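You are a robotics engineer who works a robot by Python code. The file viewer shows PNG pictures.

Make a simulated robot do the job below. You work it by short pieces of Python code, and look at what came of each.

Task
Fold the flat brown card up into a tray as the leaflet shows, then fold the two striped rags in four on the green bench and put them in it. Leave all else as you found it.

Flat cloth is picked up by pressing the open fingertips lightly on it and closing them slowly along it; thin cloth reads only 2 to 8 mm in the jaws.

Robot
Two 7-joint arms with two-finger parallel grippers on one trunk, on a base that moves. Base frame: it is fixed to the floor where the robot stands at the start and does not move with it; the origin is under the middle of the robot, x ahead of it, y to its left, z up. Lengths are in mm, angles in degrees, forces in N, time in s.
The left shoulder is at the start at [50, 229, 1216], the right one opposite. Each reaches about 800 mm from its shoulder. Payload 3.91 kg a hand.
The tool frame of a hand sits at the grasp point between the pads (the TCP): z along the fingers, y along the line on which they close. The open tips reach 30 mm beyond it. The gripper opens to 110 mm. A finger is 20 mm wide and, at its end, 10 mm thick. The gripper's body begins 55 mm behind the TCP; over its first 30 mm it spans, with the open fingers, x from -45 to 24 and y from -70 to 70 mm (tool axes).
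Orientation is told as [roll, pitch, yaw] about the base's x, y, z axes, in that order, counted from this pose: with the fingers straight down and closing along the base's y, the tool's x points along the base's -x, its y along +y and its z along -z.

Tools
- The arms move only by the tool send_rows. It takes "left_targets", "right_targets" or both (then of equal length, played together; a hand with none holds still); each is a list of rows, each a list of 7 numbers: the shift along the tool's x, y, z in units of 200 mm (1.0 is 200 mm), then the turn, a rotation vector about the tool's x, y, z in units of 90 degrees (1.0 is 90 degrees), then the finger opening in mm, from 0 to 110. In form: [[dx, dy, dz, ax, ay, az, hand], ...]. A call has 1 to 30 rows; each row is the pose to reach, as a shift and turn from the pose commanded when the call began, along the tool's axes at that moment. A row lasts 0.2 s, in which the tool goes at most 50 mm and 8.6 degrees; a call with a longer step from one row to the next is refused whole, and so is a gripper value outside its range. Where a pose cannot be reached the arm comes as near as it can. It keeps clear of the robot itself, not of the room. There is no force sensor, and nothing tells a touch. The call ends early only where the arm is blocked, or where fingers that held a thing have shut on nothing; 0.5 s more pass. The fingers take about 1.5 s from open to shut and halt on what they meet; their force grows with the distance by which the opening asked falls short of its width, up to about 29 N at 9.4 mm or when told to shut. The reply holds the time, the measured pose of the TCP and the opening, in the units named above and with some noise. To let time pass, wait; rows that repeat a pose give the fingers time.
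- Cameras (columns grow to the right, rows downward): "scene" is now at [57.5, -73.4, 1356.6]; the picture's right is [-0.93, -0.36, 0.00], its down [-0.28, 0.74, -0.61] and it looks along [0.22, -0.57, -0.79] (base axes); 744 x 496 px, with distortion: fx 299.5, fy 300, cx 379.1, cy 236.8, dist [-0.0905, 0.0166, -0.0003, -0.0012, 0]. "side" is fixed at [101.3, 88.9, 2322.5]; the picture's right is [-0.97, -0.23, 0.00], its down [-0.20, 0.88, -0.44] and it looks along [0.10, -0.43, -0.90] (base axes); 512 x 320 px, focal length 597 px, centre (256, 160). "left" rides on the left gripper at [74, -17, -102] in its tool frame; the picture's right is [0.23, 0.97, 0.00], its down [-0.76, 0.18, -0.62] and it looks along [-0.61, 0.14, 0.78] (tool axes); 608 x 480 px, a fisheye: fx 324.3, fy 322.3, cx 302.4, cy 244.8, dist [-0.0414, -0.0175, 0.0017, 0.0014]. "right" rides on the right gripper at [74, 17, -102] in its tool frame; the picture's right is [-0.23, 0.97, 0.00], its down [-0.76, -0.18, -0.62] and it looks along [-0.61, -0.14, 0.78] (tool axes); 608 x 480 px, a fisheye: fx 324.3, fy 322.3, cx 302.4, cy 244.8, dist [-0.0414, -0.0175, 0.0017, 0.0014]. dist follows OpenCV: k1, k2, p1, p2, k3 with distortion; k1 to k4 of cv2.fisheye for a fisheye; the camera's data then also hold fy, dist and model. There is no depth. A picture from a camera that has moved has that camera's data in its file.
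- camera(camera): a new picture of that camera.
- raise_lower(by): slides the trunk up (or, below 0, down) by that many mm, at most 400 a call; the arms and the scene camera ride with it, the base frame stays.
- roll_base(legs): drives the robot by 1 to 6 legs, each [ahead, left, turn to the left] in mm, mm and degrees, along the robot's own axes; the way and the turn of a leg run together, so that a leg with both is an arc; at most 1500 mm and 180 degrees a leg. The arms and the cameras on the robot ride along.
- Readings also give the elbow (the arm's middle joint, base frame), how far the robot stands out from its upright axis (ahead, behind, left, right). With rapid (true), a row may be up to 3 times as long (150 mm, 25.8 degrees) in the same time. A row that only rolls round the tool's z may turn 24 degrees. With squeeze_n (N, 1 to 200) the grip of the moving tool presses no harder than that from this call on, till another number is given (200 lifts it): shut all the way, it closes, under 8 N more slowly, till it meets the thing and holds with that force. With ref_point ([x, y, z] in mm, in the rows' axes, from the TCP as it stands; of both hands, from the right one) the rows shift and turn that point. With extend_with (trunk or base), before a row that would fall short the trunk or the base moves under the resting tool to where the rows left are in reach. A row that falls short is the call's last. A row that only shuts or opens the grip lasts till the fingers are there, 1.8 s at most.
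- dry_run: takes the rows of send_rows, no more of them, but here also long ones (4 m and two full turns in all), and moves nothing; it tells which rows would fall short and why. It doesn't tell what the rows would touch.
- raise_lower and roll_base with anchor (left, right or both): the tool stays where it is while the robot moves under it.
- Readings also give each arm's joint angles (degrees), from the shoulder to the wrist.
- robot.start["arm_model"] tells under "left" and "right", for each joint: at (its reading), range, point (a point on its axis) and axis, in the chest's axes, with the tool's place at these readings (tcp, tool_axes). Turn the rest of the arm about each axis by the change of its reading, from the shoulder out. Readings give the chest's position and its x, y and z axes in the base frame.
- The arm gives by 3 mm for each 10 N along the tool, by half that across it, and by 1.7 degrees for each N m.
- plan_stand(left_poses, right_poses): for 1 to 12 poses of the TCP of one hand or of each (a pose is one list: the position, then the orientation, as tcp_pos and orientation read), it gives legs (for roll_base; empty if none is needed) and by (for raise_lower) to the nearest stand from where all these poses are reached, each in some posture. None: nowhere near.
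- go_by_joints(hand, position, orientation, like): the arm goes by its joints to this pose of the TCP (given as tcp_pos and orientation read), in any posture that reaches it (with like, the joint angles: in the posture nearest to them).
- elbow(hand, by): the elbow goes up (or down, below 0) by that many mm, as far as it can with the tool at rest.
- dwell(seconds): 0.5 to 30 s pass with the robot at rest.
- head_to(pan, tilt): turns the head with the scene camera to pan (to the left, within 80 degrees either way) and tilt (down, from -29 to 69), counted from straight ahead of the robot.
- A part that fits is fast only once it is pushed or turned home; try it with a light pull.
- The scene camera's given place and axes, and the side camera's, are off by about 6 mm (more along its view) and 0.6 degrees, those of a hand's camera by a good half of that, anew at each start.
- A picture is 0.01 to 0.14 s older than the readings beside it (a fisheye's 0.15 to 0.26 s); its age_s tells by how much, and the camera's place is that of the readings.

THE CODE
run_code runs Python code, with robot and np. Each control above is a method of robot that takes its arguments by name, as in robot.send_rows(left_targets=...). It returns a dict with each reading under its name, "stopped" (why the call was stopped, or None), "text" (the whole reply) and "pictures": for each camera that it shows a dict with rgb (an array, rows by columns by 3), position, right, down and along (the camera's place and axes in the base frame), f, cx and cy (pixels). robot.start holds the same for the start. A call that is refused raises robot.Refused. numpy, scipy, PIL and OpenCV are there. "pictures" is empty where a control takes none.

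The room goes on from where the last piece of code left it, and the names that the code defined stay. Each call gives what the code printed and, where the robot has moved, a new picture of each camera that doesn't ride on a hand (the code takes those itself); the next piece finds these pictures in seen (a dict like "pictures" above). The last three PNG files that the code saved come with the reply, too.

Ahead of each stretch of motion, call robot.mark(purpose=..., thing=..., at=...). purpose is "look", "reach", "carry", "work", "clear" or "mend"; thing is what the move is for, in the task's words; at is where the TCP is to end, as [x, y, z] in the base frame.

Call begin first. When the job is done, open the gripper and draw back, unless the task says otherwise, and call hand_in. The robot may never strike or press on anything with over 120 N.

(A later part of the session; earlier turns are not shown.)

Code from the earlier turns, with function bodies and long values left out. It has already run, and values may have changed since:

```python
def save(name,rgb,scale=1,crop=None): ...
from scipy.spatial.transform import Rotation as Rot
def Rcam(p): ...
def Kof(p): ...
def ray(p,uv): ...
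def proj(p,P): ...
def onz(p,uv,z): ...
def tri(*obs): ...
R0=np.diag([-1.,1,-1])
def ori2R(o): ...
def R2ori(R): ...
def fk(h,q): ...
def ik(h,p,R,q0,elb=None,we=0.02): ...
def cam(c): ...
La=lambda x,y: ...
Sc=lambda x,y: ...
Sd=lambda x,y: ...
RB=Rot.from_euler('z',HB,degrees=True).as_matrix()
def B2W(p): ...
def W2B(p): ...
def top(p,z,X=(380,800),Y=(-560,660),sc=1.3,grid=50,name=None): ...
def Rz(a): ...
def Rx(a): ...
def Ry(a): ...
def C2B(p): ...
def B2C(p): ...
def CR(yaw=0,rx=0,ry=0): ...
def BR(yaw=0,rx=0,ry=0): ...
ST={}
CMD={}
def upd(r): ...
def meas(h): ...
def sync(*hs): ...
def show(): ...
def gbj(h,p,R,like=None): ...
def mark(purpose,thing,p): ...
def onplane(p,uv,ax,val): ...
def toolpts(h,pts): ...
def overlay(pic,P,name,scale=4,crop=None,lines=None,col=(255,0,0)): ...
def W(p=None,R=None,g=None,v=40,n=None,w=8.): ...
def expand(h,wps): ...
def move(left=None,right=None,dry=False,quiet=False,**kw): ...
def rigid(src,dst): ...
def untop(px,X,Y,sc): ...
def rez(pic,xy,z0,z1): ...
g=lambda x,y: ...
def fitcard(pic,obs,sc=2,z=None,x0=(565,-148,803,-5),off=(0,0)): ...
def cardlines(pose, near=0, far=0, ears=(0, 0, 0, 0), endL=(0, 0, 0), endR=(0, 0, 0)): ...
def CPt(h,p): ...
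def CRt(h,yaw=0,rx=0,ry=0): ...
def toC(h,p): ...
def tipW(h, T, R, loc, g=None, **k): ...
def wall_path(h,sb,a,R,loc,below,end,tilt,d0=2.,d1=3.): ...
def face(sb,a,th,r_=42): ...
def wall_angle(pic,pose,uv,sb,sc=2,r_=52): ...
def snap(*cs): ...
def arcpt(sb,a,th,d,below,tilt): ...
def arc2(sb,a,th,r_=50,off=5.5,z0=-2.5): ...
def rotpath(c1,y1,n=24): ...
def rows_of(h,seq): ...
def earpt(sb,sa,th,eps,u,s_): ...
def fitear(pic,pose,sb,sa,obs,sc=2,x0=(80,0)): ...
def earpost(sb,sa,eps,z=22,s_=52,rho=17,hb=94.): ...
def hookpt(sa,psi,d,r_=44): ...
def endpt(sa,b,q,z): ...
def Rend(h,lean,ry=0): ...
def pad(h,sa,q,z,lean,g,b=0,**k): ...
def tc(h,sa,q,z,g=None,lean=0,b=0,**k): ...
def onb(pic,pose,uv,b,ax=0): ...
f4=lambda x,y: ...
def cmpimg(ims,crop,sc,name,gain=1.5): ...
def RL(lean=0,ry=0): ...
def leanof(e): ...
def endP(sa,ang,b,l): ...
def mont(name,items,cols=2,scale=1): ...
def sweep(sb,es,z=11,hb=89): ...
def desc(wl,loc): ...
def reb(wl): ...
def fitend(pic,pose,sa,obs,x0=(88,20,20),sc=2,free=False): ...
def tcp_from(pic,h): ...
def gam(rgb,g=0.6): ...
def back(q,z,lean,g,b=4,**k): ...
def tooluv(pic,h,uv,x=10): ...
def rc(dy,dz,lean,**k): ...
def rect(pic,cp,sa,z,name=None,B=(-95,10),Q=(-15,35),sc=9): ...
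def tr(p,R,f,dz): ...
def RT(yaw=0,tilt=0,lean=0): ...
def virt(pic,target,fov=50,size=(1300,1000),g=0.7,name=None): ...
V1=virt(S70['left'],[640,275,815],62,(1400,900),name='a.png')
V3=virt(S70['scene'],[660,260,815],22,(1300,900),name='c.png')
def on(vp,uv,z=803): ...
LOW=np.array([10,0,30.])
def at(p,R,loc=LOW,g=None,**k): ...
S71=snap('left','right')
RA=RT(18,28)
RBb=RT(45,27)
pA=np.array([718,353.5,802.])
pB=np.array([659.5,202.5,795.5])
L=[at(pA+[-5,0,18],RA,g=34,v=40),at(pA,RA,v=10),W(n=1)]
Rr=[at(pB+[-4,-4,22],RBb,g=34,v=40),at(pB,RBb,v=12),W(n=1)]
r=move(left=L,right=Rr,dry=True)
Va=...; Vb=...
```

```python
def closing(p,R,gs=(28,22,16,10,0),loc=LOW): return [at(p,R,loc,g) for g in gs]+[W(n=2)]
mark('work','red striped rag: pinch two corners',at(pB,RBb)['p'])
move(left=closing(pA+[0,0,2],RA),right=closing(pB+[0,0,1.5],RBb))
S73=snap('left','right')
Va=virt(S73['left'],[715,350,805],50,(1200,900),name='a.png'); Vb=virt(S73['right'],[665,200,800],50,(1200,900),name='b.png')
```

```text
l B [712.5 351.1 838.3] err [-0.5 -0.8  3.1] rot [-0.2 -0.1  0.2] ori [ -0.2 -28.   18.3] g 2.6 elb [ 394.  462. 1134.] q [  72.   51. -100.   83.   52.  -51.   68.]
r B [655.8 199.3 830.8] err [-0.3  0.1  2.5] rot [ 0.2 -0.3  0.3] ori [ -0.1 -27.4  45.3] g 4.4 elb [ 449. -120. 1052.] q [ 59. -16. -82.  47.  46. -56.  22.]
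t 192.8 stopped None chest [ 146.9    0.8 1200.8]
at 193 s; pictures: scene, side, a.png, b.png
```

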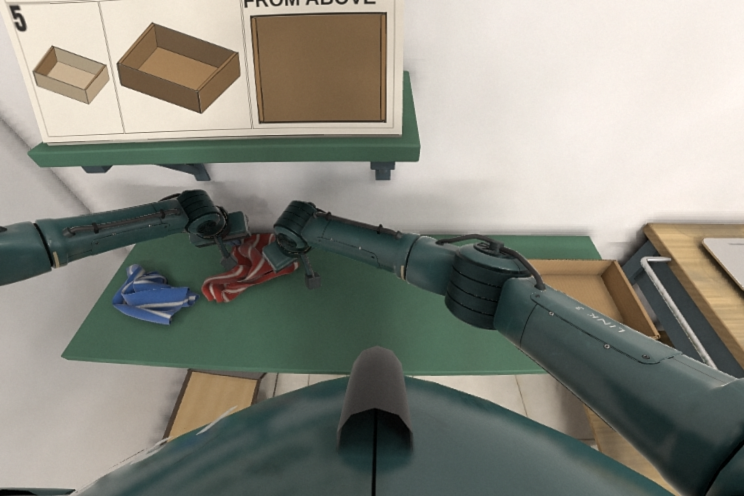

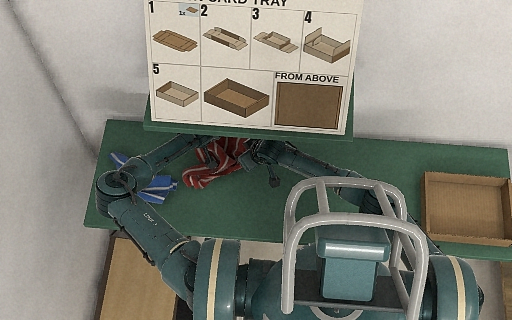

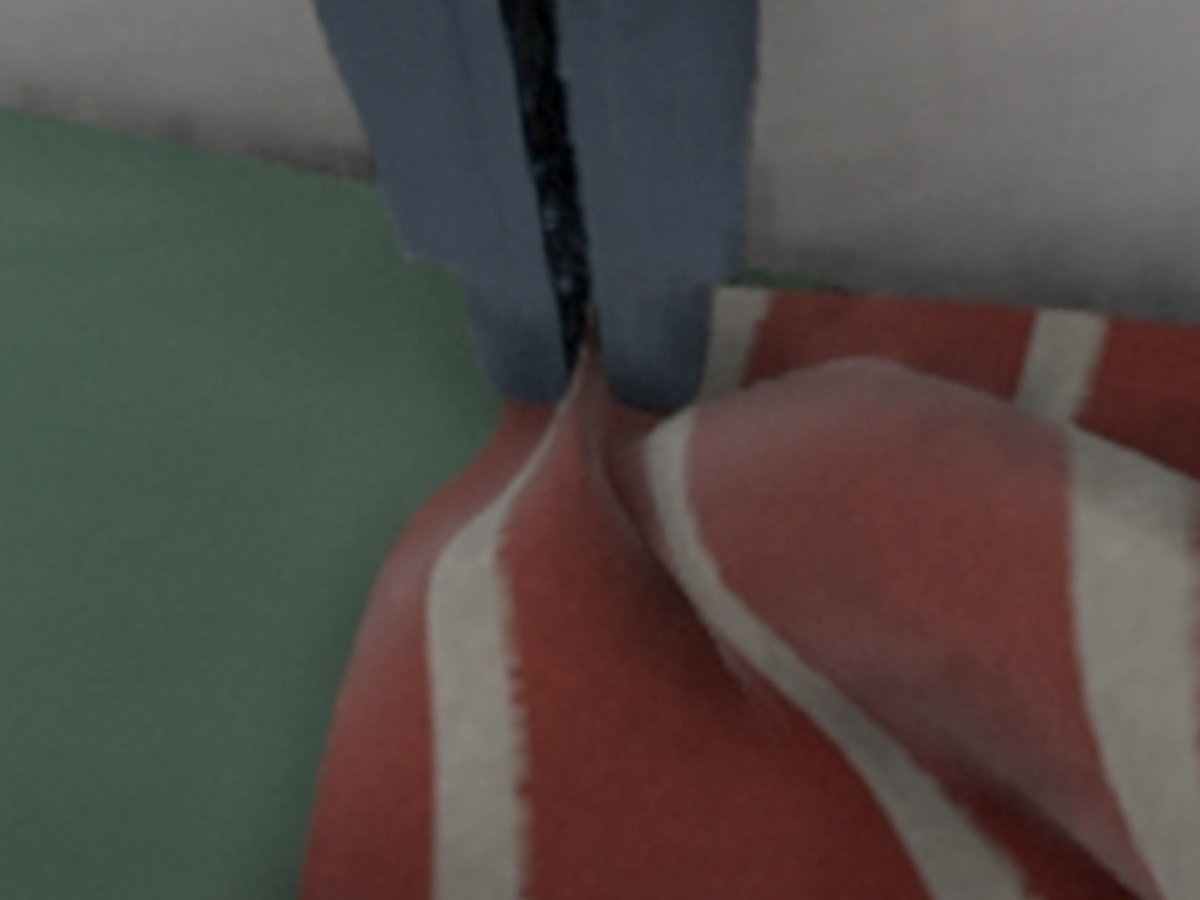

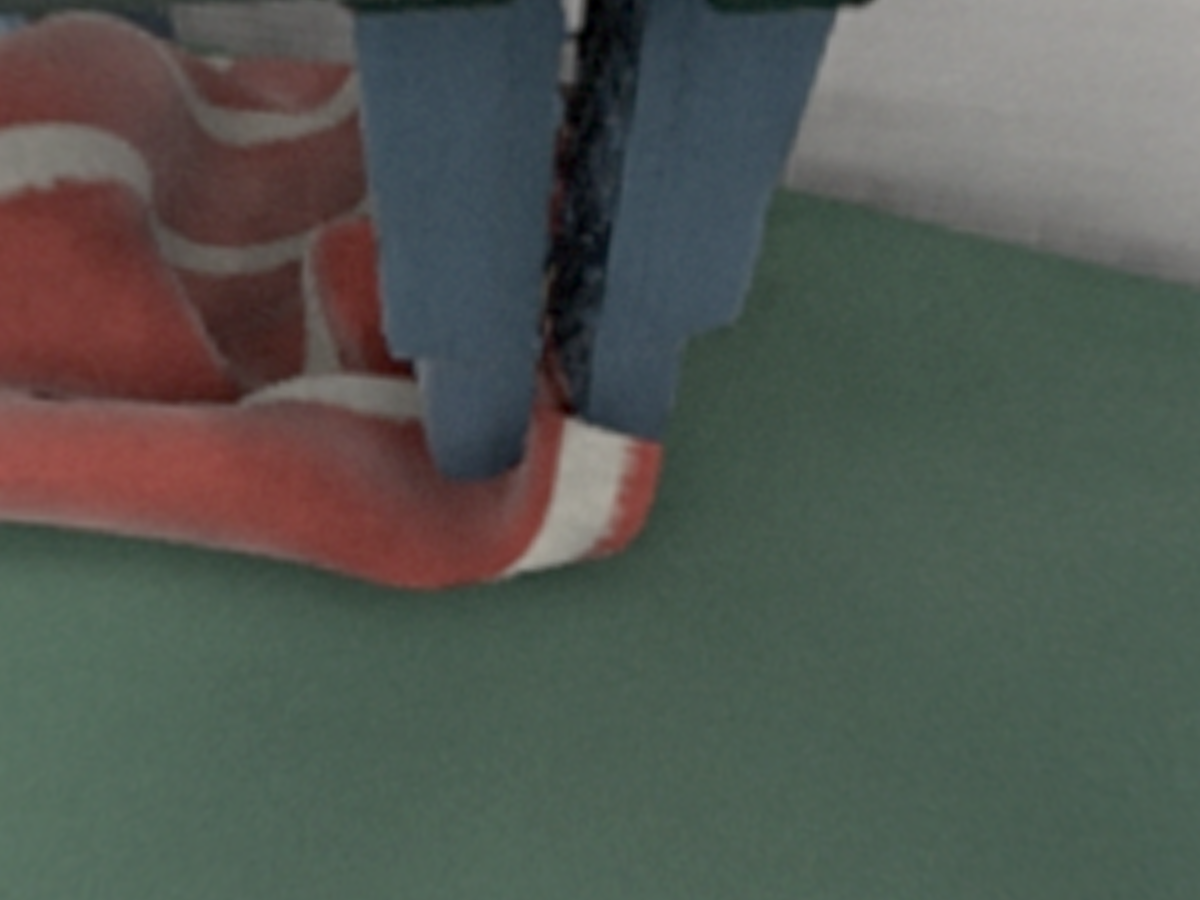

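```python
PP=np.array([0,0,24.])
def pin(h): p,R=meas(h); return p+R@PP
print(pin('left'),pin('right'))
def RF(yaw=0,fwd=0,side=0): return Ry(-fwd)@Rx(side)@Rz(yaw)@R0   # fwd: fingers toward +X; side: fingers toward +Y
def pw(p,R,g=None,**k): return at(p,R,PP,g,**k)
def both(rows,v=45):
    # rows: (pL,RL,pR,RR[,g]) -> synchronised lists
    L=[];Rr=[]; pl,Rl=CMD['left']; pr,Rr_=CMD['right']
    for r in rows:
        a=pw(r[0],r[1]); b=pw(r[2],r[3]); vv=r[4] if len(r)>4 else v
        n=int(np.ceil(max(np.linalg.norm(a['p']-pl)/vv,np.linalg.norm(b['p']-pr)/vv,np.degrees(Rot.from_matrix(Rl.T@a['R']).magnitude())/8,np.degrees(Rot.from_matrix(Rr_.T@b['R']).magnitude())/8,1)-1e-6))
        a.update(n=n,v=50);b.update(n=n,v=50); L.append(a);Rr.append(b); pl,Rl,pr,Rr_=a['p'],a['R'],b['p'],b['R']
    return dict(left=L,right=Rr)
rows=[([712,354,845],RT(18,29),[656,203,839],RT(47,27),20),
      ([660,343,885],RT(10,32),[625,180,879],RF(55,22,18),35),
      ([570,315,897],RT(0,32),[555,140,891],RF(65,22,16)),
      ([495,270,930],RT(-10,28),[490,92,924],RF(72,18,14)),
      ([462,215,1010],RT(-18,26),[460,32,1004],RF(78,16,14)),
      ([440,150,1082],RT(-25,28),[440,-35,1076],RF(80,16,14)),
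      ([425,95,1095],RT(-25,28),[425,-90,1089],RF(80,16,14),30)]
m=both(rows); move(**m,dry=True)
def ikB(h,p,R,q0=None):
    c=W2B(ST['chest position']); Cx=RB.T@np.array(ST['chest axes']).T
    q,e,pts=ik(h,Cx.T@(p-c),Cx.T@R,np.array(ST[h+'_joint angles']) if q0 is None else q0); return q,e,pts@Cx.T+c
for h in('left','right'):
    q=None
    for w in m[h]:
        q,e,pts=ikB(h,w['p'],w['R'],q); print(h[0],q.round(),round(e,1),'elb',pts[3].round(),'wr',pts[5].round())
```

```text
[723.2 354.5 817.1] [663.6 207.1 809.5]
18 rows; left hand would fall short: row 10, 11, 12, 13, 14, 15, 16, 17, 18 (row 10: joint 4 at its end (1 is at the shoulder); short by 7.0 mm and 1.0 degrees; the last pose is in reach with the trunk moved by -100.0 mm; with extend_with the robot looks for a place from which the rows are in reach)
right hand would fall short: row 18 (row 18: joint 4 at its end (1 is at the shoulder); short by 31.0 mm and 0.0 degrees; the last pose is in reach with the trunk moved by -50.0 mm; with extend_with the robot looks for a place from which the rows are in reach)
l [  75.   55. -100.   90.   51.  -54.   70.] 0.0 elb [ 381.  474. 1147.] wr [ 613.  322. 1032.]
l [  77.   66. -100.  109.   46.  -56.   69.] 0.0 elb [ 332.  507. 1166.] wr [ 548.  323. 1066.]
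l [  75.   79. -101.  129.   40.  -56.   67.] 0.0 elb [ 271.  530. 1177.] wr [ 457.  315. 1078.]
l [ 119.   79. -144.  141.   48.  -55.   64.] 16.2 elb [ 265.  532. 1222.] wr [ 413.  293. 1115.]
l [ 141.   63. -144.  141.   82.  -55.   55.] 55.0 elb [ 302.  501. 1309.] wr [ 436.  250. 1211.]
l [ 165.   36. -144.  141.  115.  -41.   50.] 58.4 elb [ 277.  404. 1445.] wr [ 410.  177. 1299.]
l [ 167.   22. -132.  141.  121.  -37.   63.] 47.1 elb [ 274.  332. 1484.] wr [ 375.  110. 1309.]
r [ 61. -13. -81.  55.  48. -61.  23.] 0.0 elb [ 459. -137. 1059.] wr [ 590.  132. 1030.]
r [ 64.  -5. -84.  75.  45. -69.  24.] 0.0 elb [ 475. -178. 1070.] wr [ 549.  114. 1068.]
r [ 65.   2. -88.  97.  43. -79.  27.] 0.0 elb [ 480. -219. 1072.] wr [ 478.   81. 1082.]
r [ 68.   8. -88. 115.  49. -89.  30.] 0.0 elb [ 485. -252. 1086.] wr [ 426.   40. 1122.]
r [ 75.  17. -78. 130.  64. -97.  28.] 0.0 elb [ 492. -297. 1127.] wr [ 403.  -20. 1204.]
r [  82.   27.  -64.  140.   82. -102.   27.] 0.0 elb [ 482. -350. 1169.] wr [ 383.  -87. 1276.]
r [ 167.   24. -139.  141.  134.  -34.  -10.] 26.8 elb [ 278. -341. 1479.] wr [ 394. -128. 1301.]
at 193 s; pictures: scene, side
```

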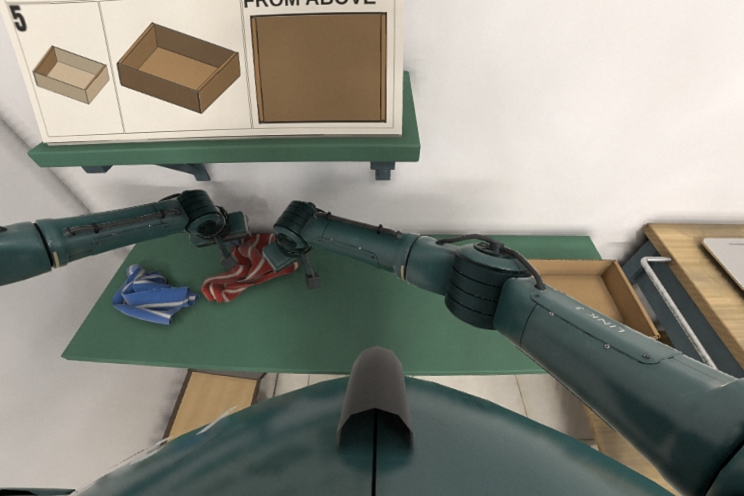

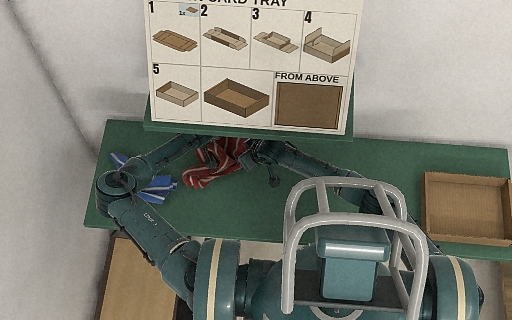

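```python
mark('carry','red striped rag: draw it out to spread it',[560,140,915])
m=both(rows[:2]+[([585,318,897],RT(0,27),[570,143,891],RF(65,20,16))]); 
move(**m)
S74=snap('left','right')
save('a.png',np.hstack([S74['left']['rgb'],S74['right']['rgb']]),1.5)
if ST['left_grip_width']>1.2 and ST['right_grip_width']>1.2:
    r=upd(robot.roll_base(legs=[[-85,0,0]])); sync(); show()
```

```text
l B [572.4 317.4 918.8] err [-1.7 -0.6  0.4] rot [ 0.1 -0.1  0.1] ori [  0.1 -27.1   0.1] g 2.6 elb [ 289.  526. 1178.] q [  78.   76. -100.  124.   50.  -58.   61.]
r B [561.9 136.8 913. ] err [-0.3  0.4  0.3] rot [-0.2  0.3 -0. ] ori [-12.3 -22.   70.2] g 3.1 elb [ 483. -215. 1078.] q [ 66.   2. -87.  93.  47. -77.  24.]
t 195.1 stopped None chest [ 147.7    1.2 1201.3]
l B [488.8 317.3 919.7] err [0. 0. 0.] rot [0. 0. 0.] ori [  0.1 -27.1   0.2] g 2.6 elb [ 205.  526. 1178.] q [  78.   76. -100.  124.   50.  -58.   61.]
r B [477.4 136.8 913. ] err [0. 0. 0.] rot [0. 0. 0.] ori [-12.4 -22.1  70.3] g 3.1 elb [ 400. -215. 1078.] q [ 66.   2. -88.  93.  47. -77.  24.]
t 196.5 stopped None chest [  63.7    0.7 1201.2]
at 197 s; pictures: scene, side, a.png
```

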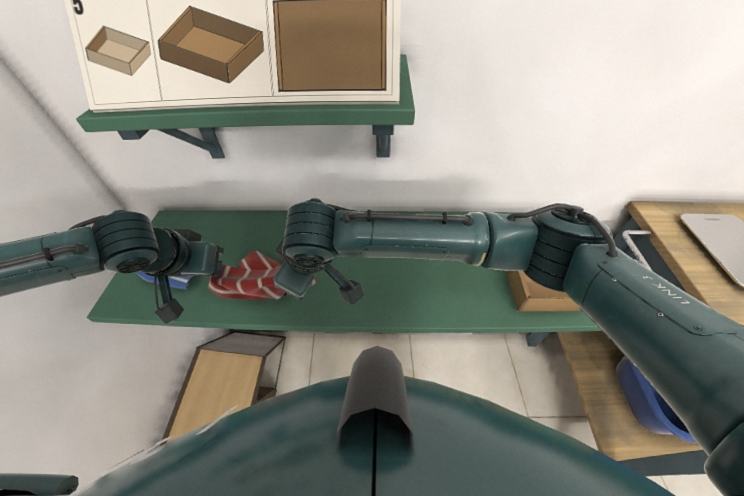

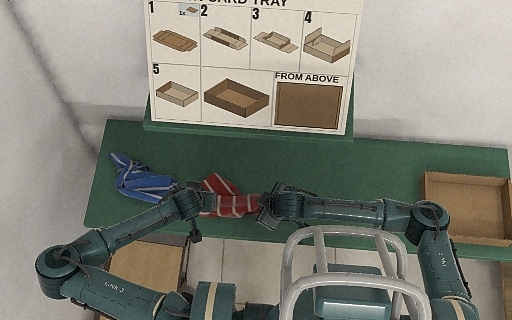

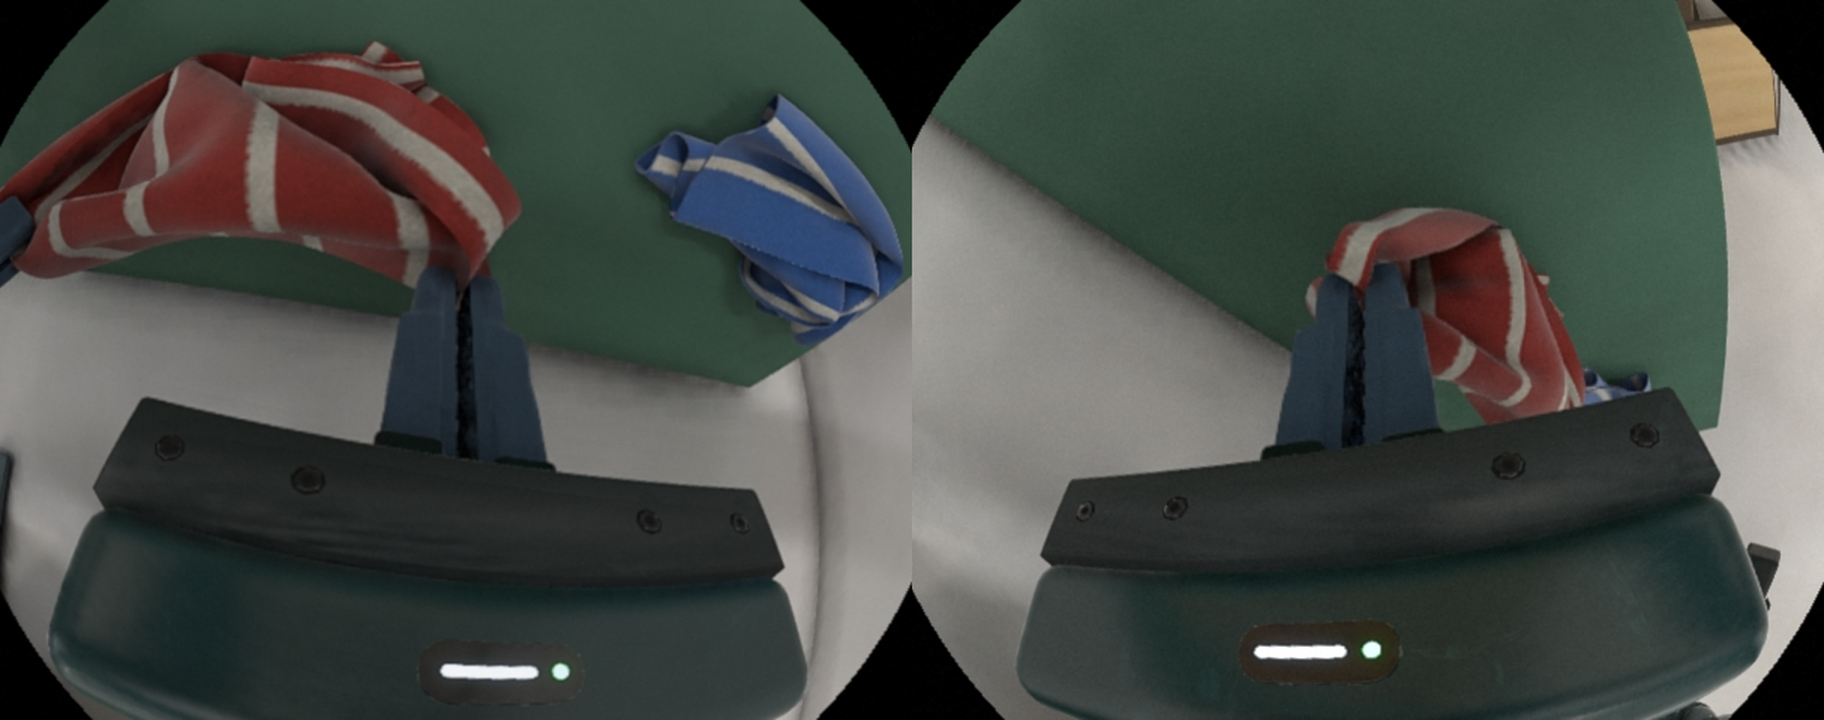

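```python
rows=[([478,270,965],RT(-8,22),[475,80,959],RF(72,15,14)),
      ([455,195,1045],RT(-16,19),[455,-3,1039],RF(78,12,14)),
      ([435,135,1092],RT(-22,19),[435,-68,1086],RF(80,12,14)),
      ([428,103,1097],RT(-22,19),[428,-103,1091],RF(80,12,14),20)]
m=both(rows); r=move(**m,dry=True)
for h in('left','right'):
    q=None
    for w in m[h]:
        q,e,pts=ikB(h,w['p'],w['R'],q); print(h[0],q.round(),round(e,1),'elb',pts[3].round(),'wr',pts[5].round())
if 'every row' in r['text']:
    mark('work','red striped rag: let it hang open',m['right'][-1]['p'])
    for h in m: m[h].append(W(n=2))
    move(**m)
    S75=snap('left','right','scene')
    save('a.png',np.hstack([S75['left']['rgb'],S75['right']['rgb']]),1.5); save('b.png',S75['scene']['rgb'],2)
```

```text
10 rows; every row is in reach
l [ 87.  73. -95. 130.  67. -71.  53.] 0.0 elb [ 220.  521. 1194.] wr [ 399.  281. 1163.]
l [ 98.  61. -88. 133.  83. -83.  56.] 0.0 elb [ 277.  493. 1224.] wr [ 388.  214. 1247.]
l [104.  50. -83. 132.  91. -87.  61.] 0.0 elb [ 320.  455. 1255.] wr [ 370.  161. 1294.]
l [105.  43. -83. 131.  92. -88.  67.] 0.0 elb [ 344.  427. 1266.] wr [ 363.  129. 1299.]
r [ 73.  11. -81. 105.  60. -86.  17.] 0.0 elb [ 410. -269. 1115.] wr [ 421.   28. 1160.]
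r [ 79.  25. -71. 119.  76. -93.  10.] 0.0 elb [ 400. -342. 1154.] wr [ 412.  -55. 1242.]
r [ 82.  37. -63. 127.  87. -97.   6.] 0.0 elb [ 374. -398. 1176.] wr [ 392. -120. 1289.]
r [ 81.  44. -60. 130.  90. -97.   3.] 0.0 elb [ 350. -429. 1176.] wr [ 385. -155. 1294.]
l B [ 419.2  104.1 1120.5] err [-1.5 -1.9  0.8] rot [-0.5 -0.1 -0.1] ori [ -0.4 -19.3 -22. ] g 2.6 elb [ 345.  427. 1261.] q [104.  43. -82. 132.  92. -88.  68.]
r B [ 422.  -108.  1113.9] err [-1.1  0.8  0.1] rot [0.5 0.2 0.4] ori [ -9.5 -16.1  83.1] g 3.1 elb [ 349. -431. 1176.] q [ 82.  44. -60. 130.  91. -97.   2.]
t 199.4 stopped None chest [  63.7    0.5 1199.9]
at 200 s; pictures: scene, side, a.png, b.png
```

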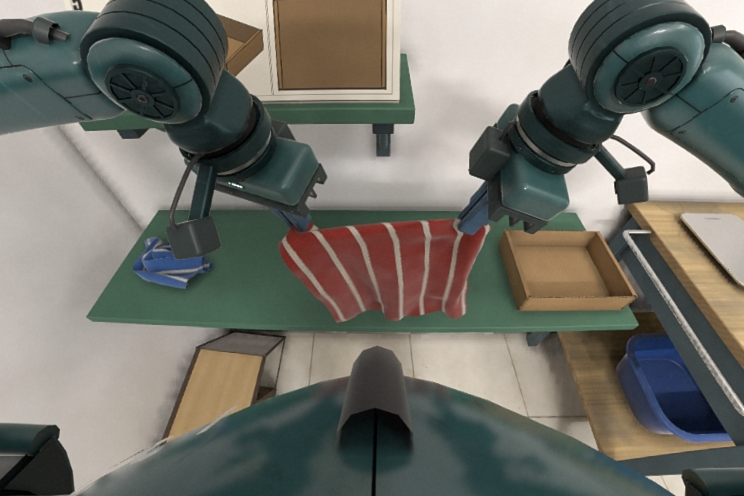

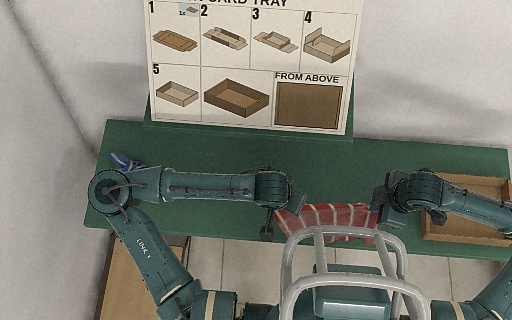

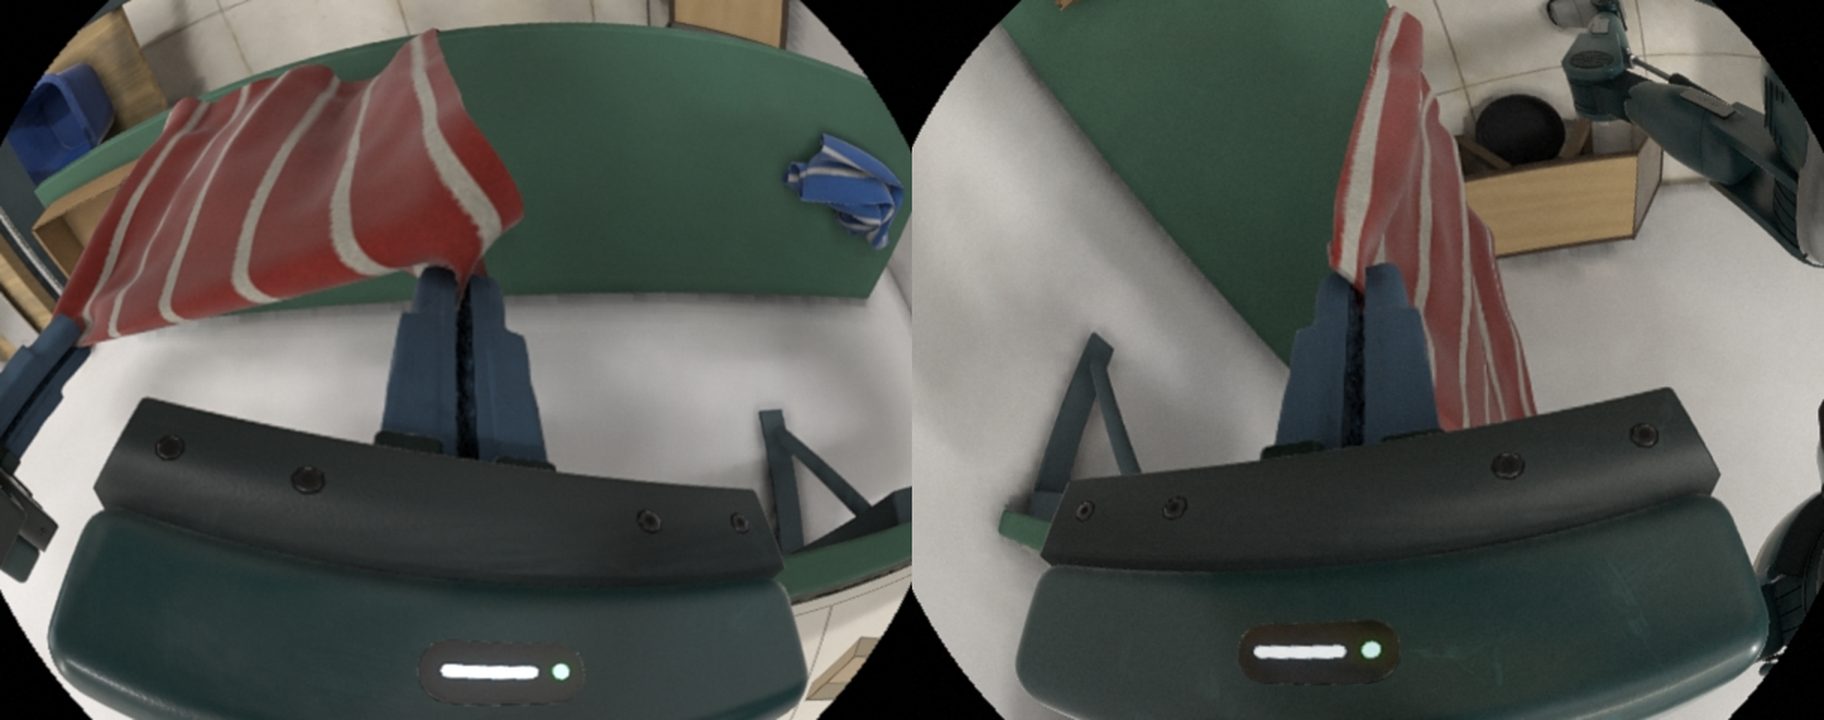

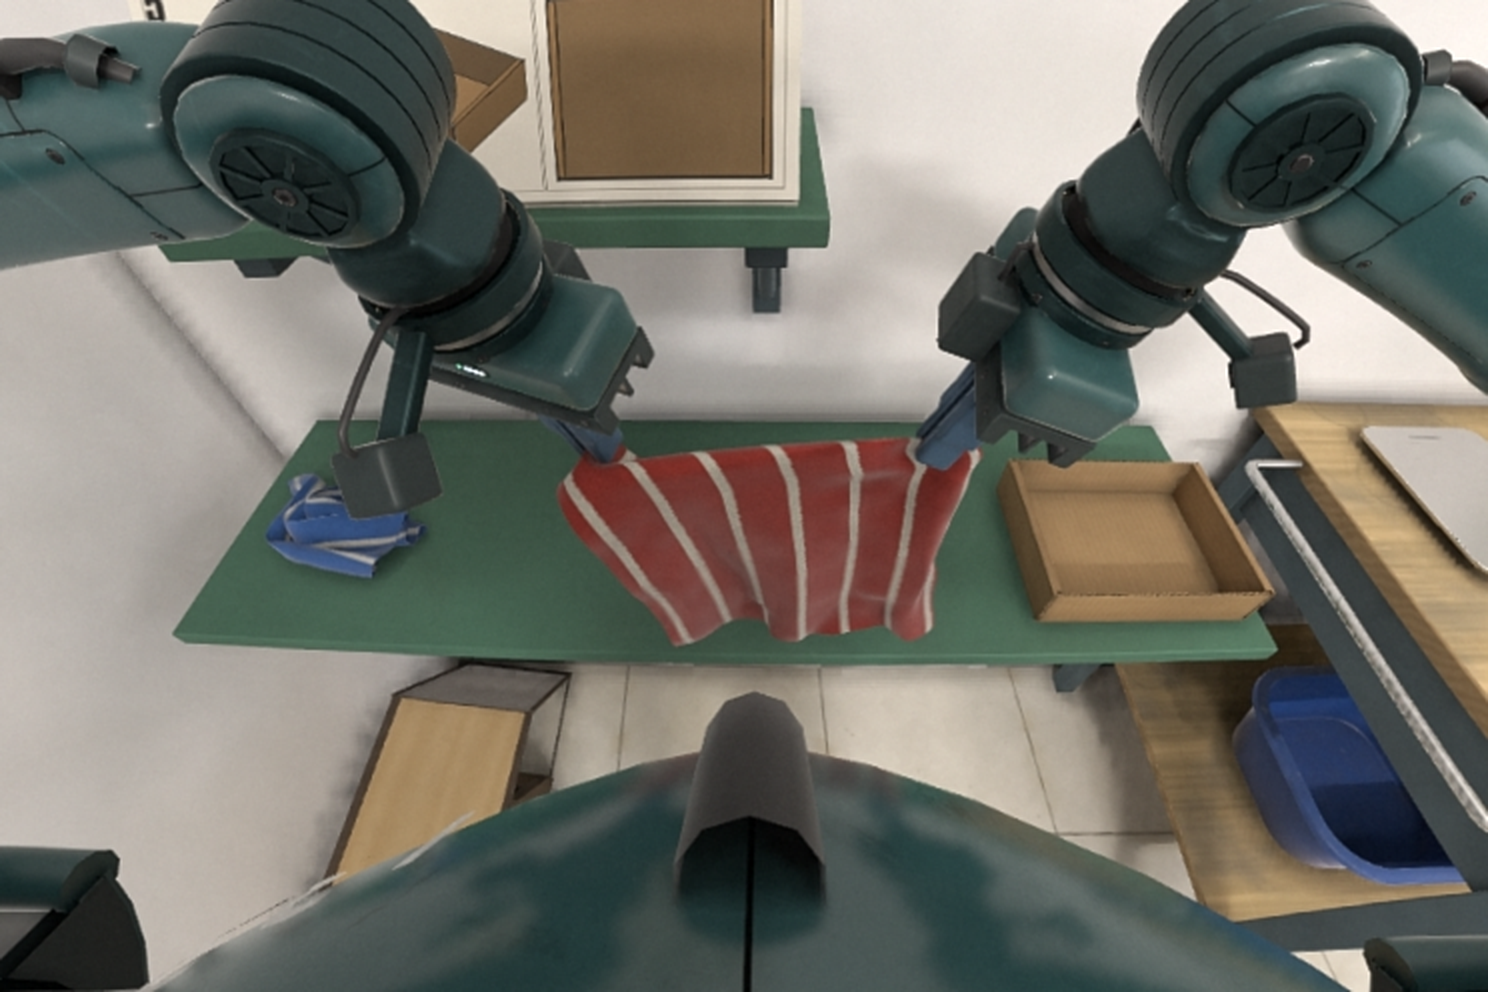

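```python
Vs=virt(S75['scene'],[430,0,950],62,(1300,900),name='a.png'); Vl=virt(S75['left'],[430,-20,900],80,(1300,1000),name='b.png'); Vr=virt(S75['right'],[430,-90,900],70,(1300,1000),name='c.png')
```

```text
at 200 s; pictures: a.png, b.png, c.png
```

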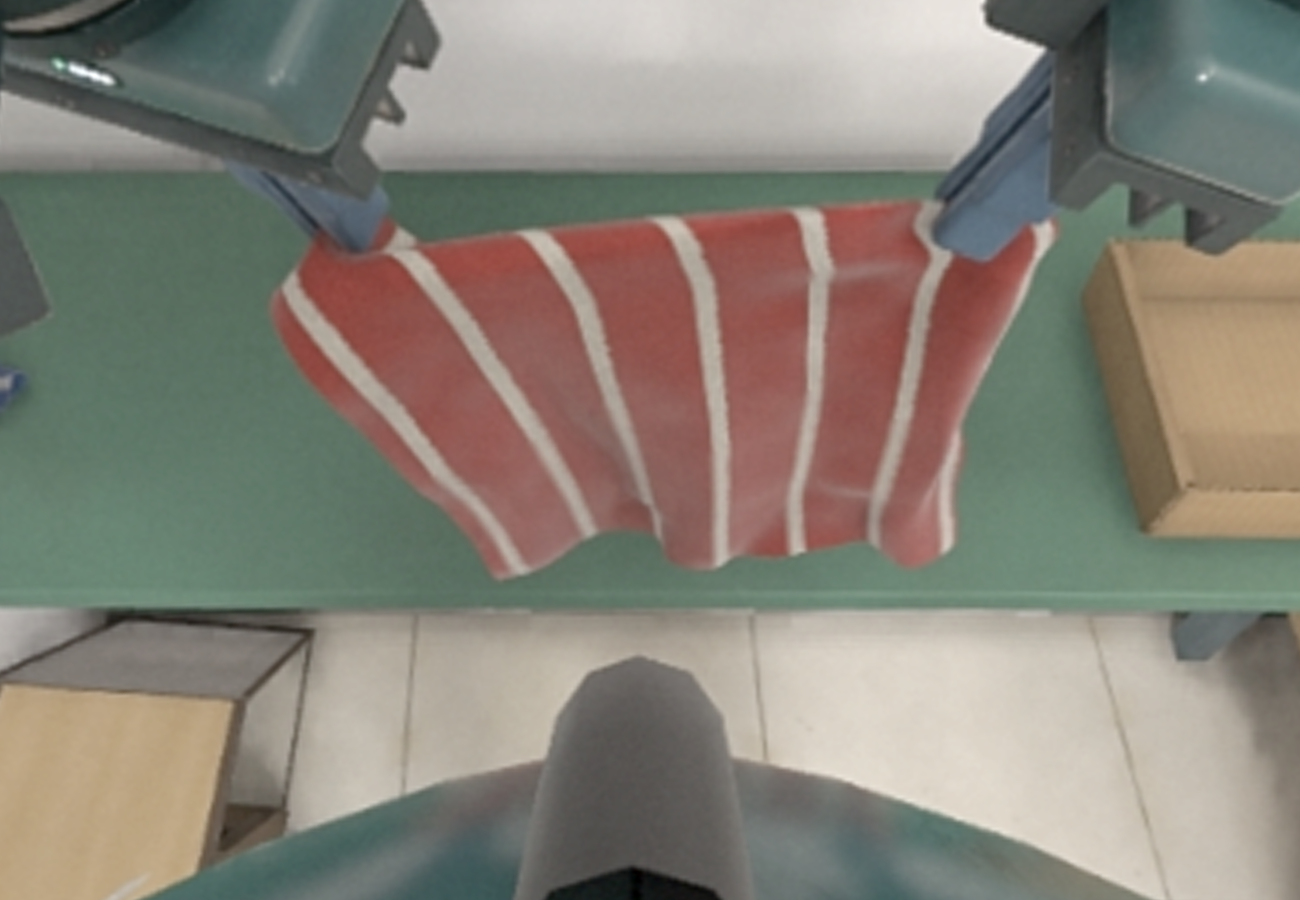

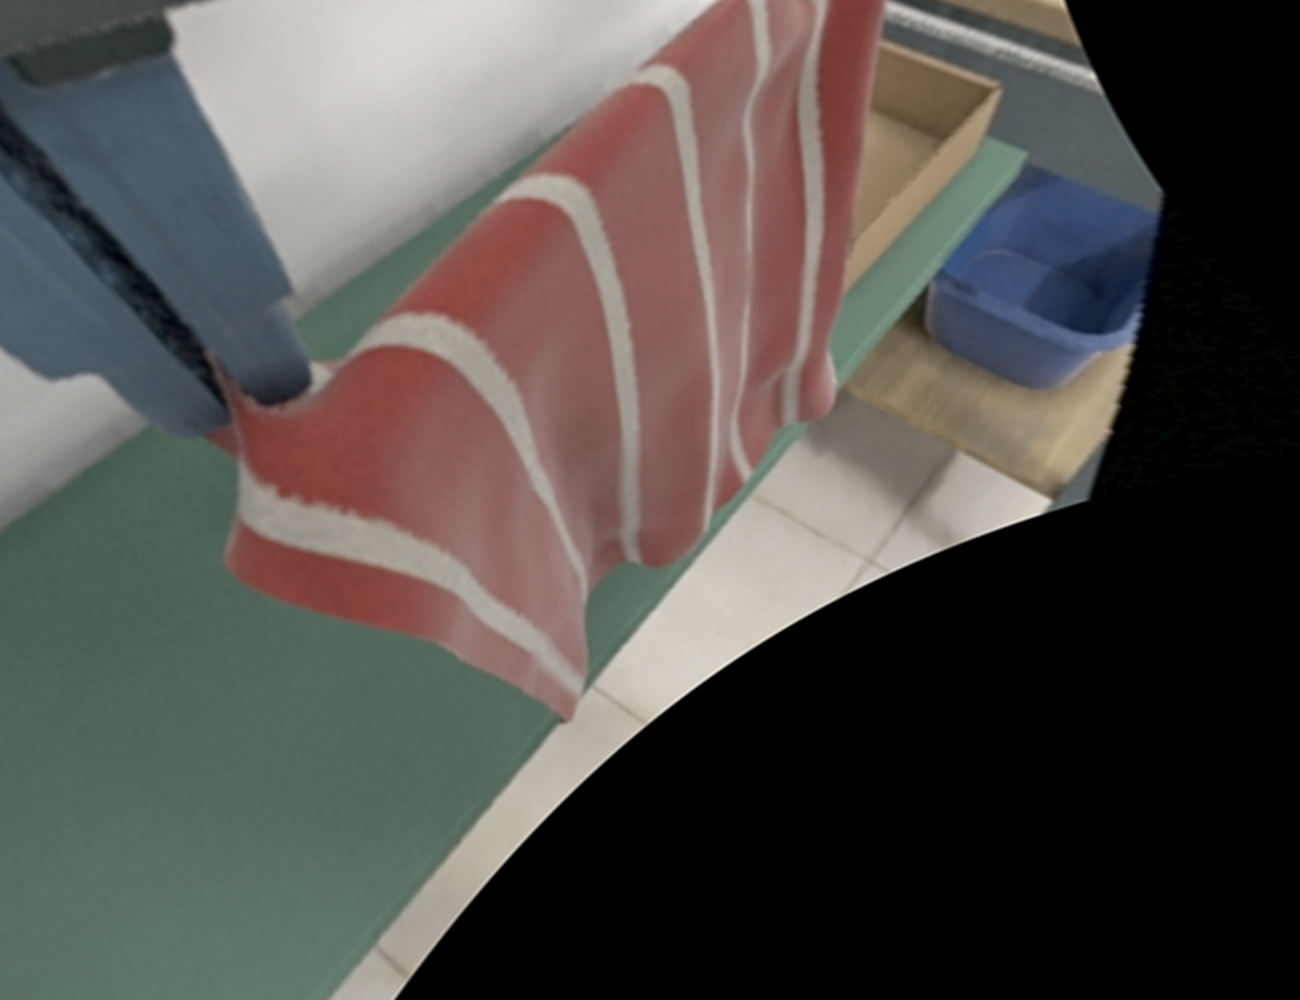

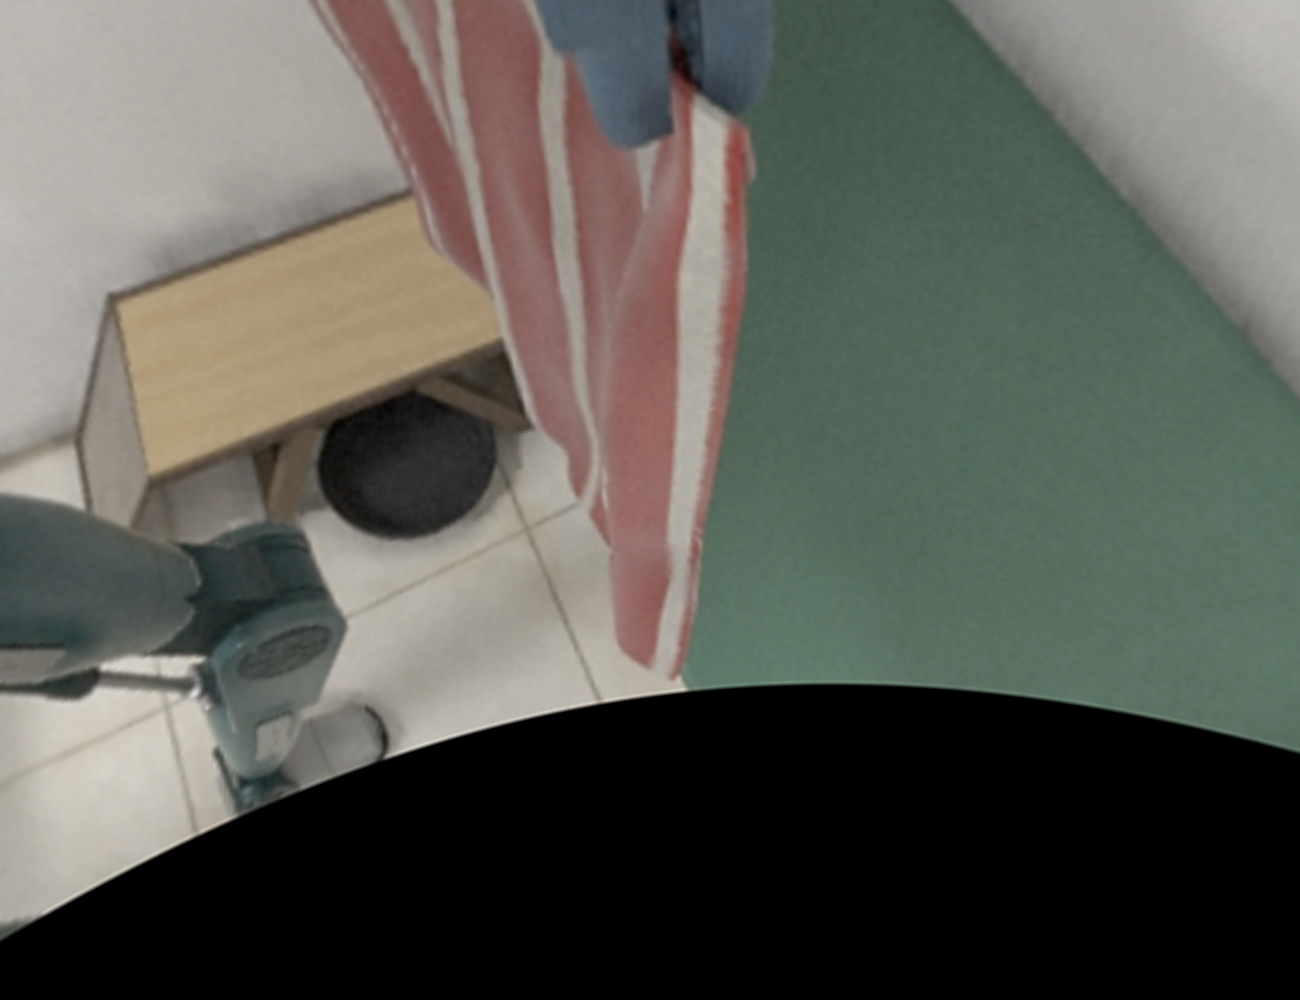

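```python
def trB(*o): X,r=tri(*o); return W2B(X).round(1),r
print(trB((Vs,(497,577)),(Vl,(570,718))), trB((Vs,(955,545)),(Vr,(678,677))))
print(trB((Vs,(722,565)),(Vl,(708,530))), trB((Vs,(796,553)),(Vl,(748,482))),trB((Vs,(875,542)),(Vl,(790,422))),trB((Vs,(657,535)),(Vl,(632,560))))
print('top',trB((Vs,(530,233)),(Vl,(510,190))),trB((Vs,(663,220)),(Vl,(645,75))))
print(pin('left'),pin('right'))
```

```text
(array([399.1,  72.8, 885.9]), [1.4, 1.4]) (array([ 413.8, -145.2,  889.6]), [0.6, 0.6])
(array([407.2, -33.8, 881. ]), [1.4, 1.4]) (array([409.4, -68. , 883.3]), [4.2, 4.2]) (array([ 410.1, -104.4,  892.6]), [4.2, 4.2]) (array([428.1,  -3. , 872.9]), [1.2, 1.2])
top (array([ 419.3,   38.1, 1096. ]), [0.9, 0.9]) (array([ 418.8,   -4. , 1101. ]), [0.2, 0.2])
[ 426.5  100.9 1097.8] [ 426.7 -102.  1091.2]
at 200 s; pictures: none, as the robot has not moved
```

```python
def pr2(X,z,Yc=0,s=200,Rl=None,Rr=None,v=None,dX=0):
    o=([X+dX,Yc+s/2,z+3],Rl,[X-dX,Yc-s/2,z-3],Rr); return o+((v,) if v else ())
RLd=RT(-10,15); RRd=RF(84,10,10)
rows=[pr2(395,1030,5,200,RT(-20,17),RF(80,11,13)),pr2(385,945,10,200,RT(-16,15),RF(82,10,12)),pr2(405,885,12,200,RLd,RRd,36),pr2(460,855,12,200,RLd,RRd,32),pr2(560,845,12,200,RLd,RRd,30),pr2(672,832,12,200,RLd,RRd,26)]
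m=both(rows); r=move(**m,dry=True)
if 'every row' in r['text']:
    mark('work','red striped rag: lay it flat on the bench',m['right'][-1]['p'])
    for h in m: m[h].append(W(n=1))
    move(**m)
    S76=snap('left','right','scene')
    save('a.png',np.hstack([S76['left']['rgb'],S76['right']['rgb']]),1.5); top(S76['scene'],803,(400,770),(-260,260),2.6,name='b.png')
```

```text
17 rows; every row is in reach
l B [664.1 111.6 859.2] err [-1.8 -1.5  1. ] rot [-0.4 -0.1 -0.2] ori [ -0.4 -15.2 -10.1] g 2.6 elb [ 403.  315. 1132.] q [ 77.  19. -99.  64.  75. -61.  40.]
r B [667.5 -90.9 853.5] err [-0.4  1.2  1.2] rot [0.4 0.2 0.3] ori [ -8.8 -11.2  86. ] g 3.1 elb [ 395. -297. 1085.] q [ 67.  17. -77.  57.  70. -68. -46.]
t 205.9 stopped None chest [  63.5    0.5 1201. ]
at 206 s; pictures: scene, side, a.png, b.png
```

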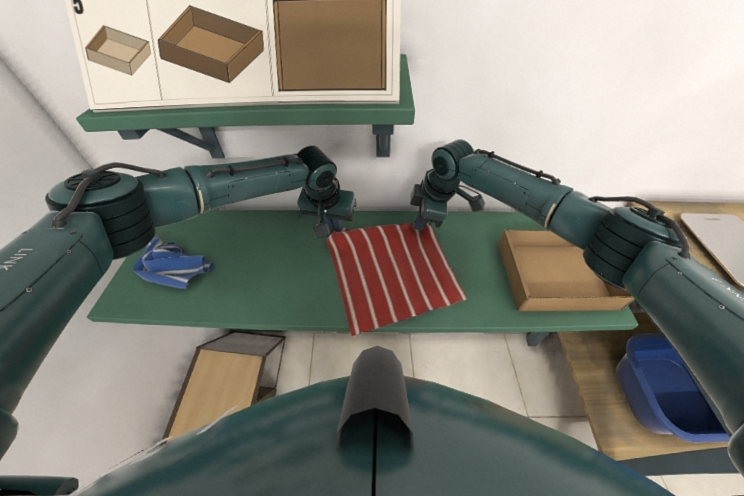

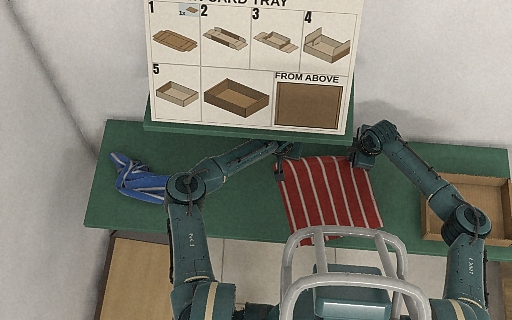

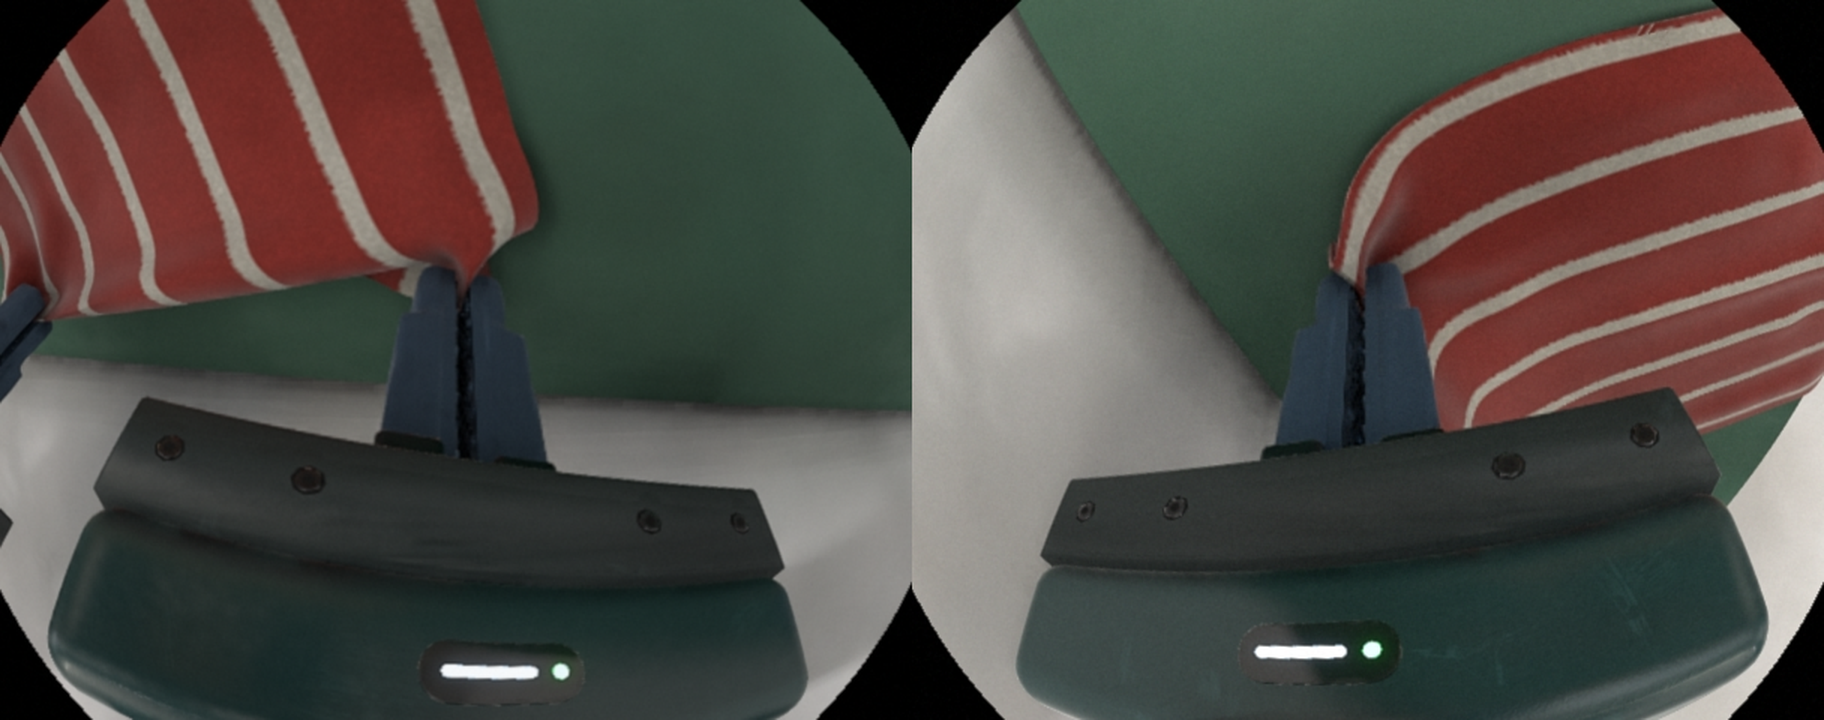

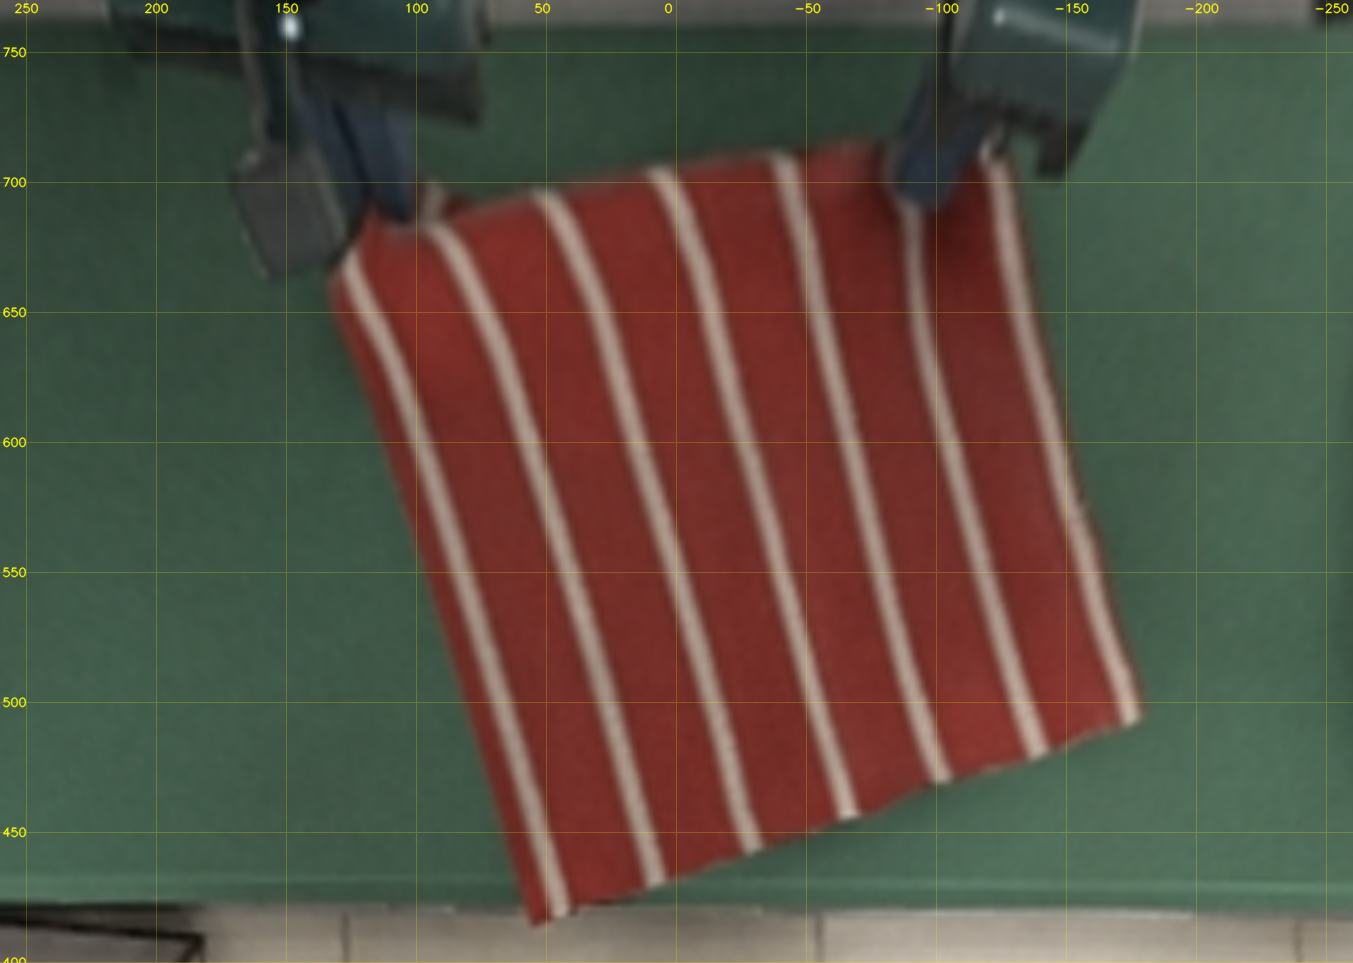

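```python
Vl=virt(S76['left'],[665,70,825],75,(1300,900),name='a.png'); Vr=virt(S76['right'],[660,-95,815],60,(1300,900),name='b.png')
top(seen['side'],805,(400,770),(-260,260),2.6,name='c.png')
```

```text
at 206 s; pictures: a.png, b.png, c.png
```

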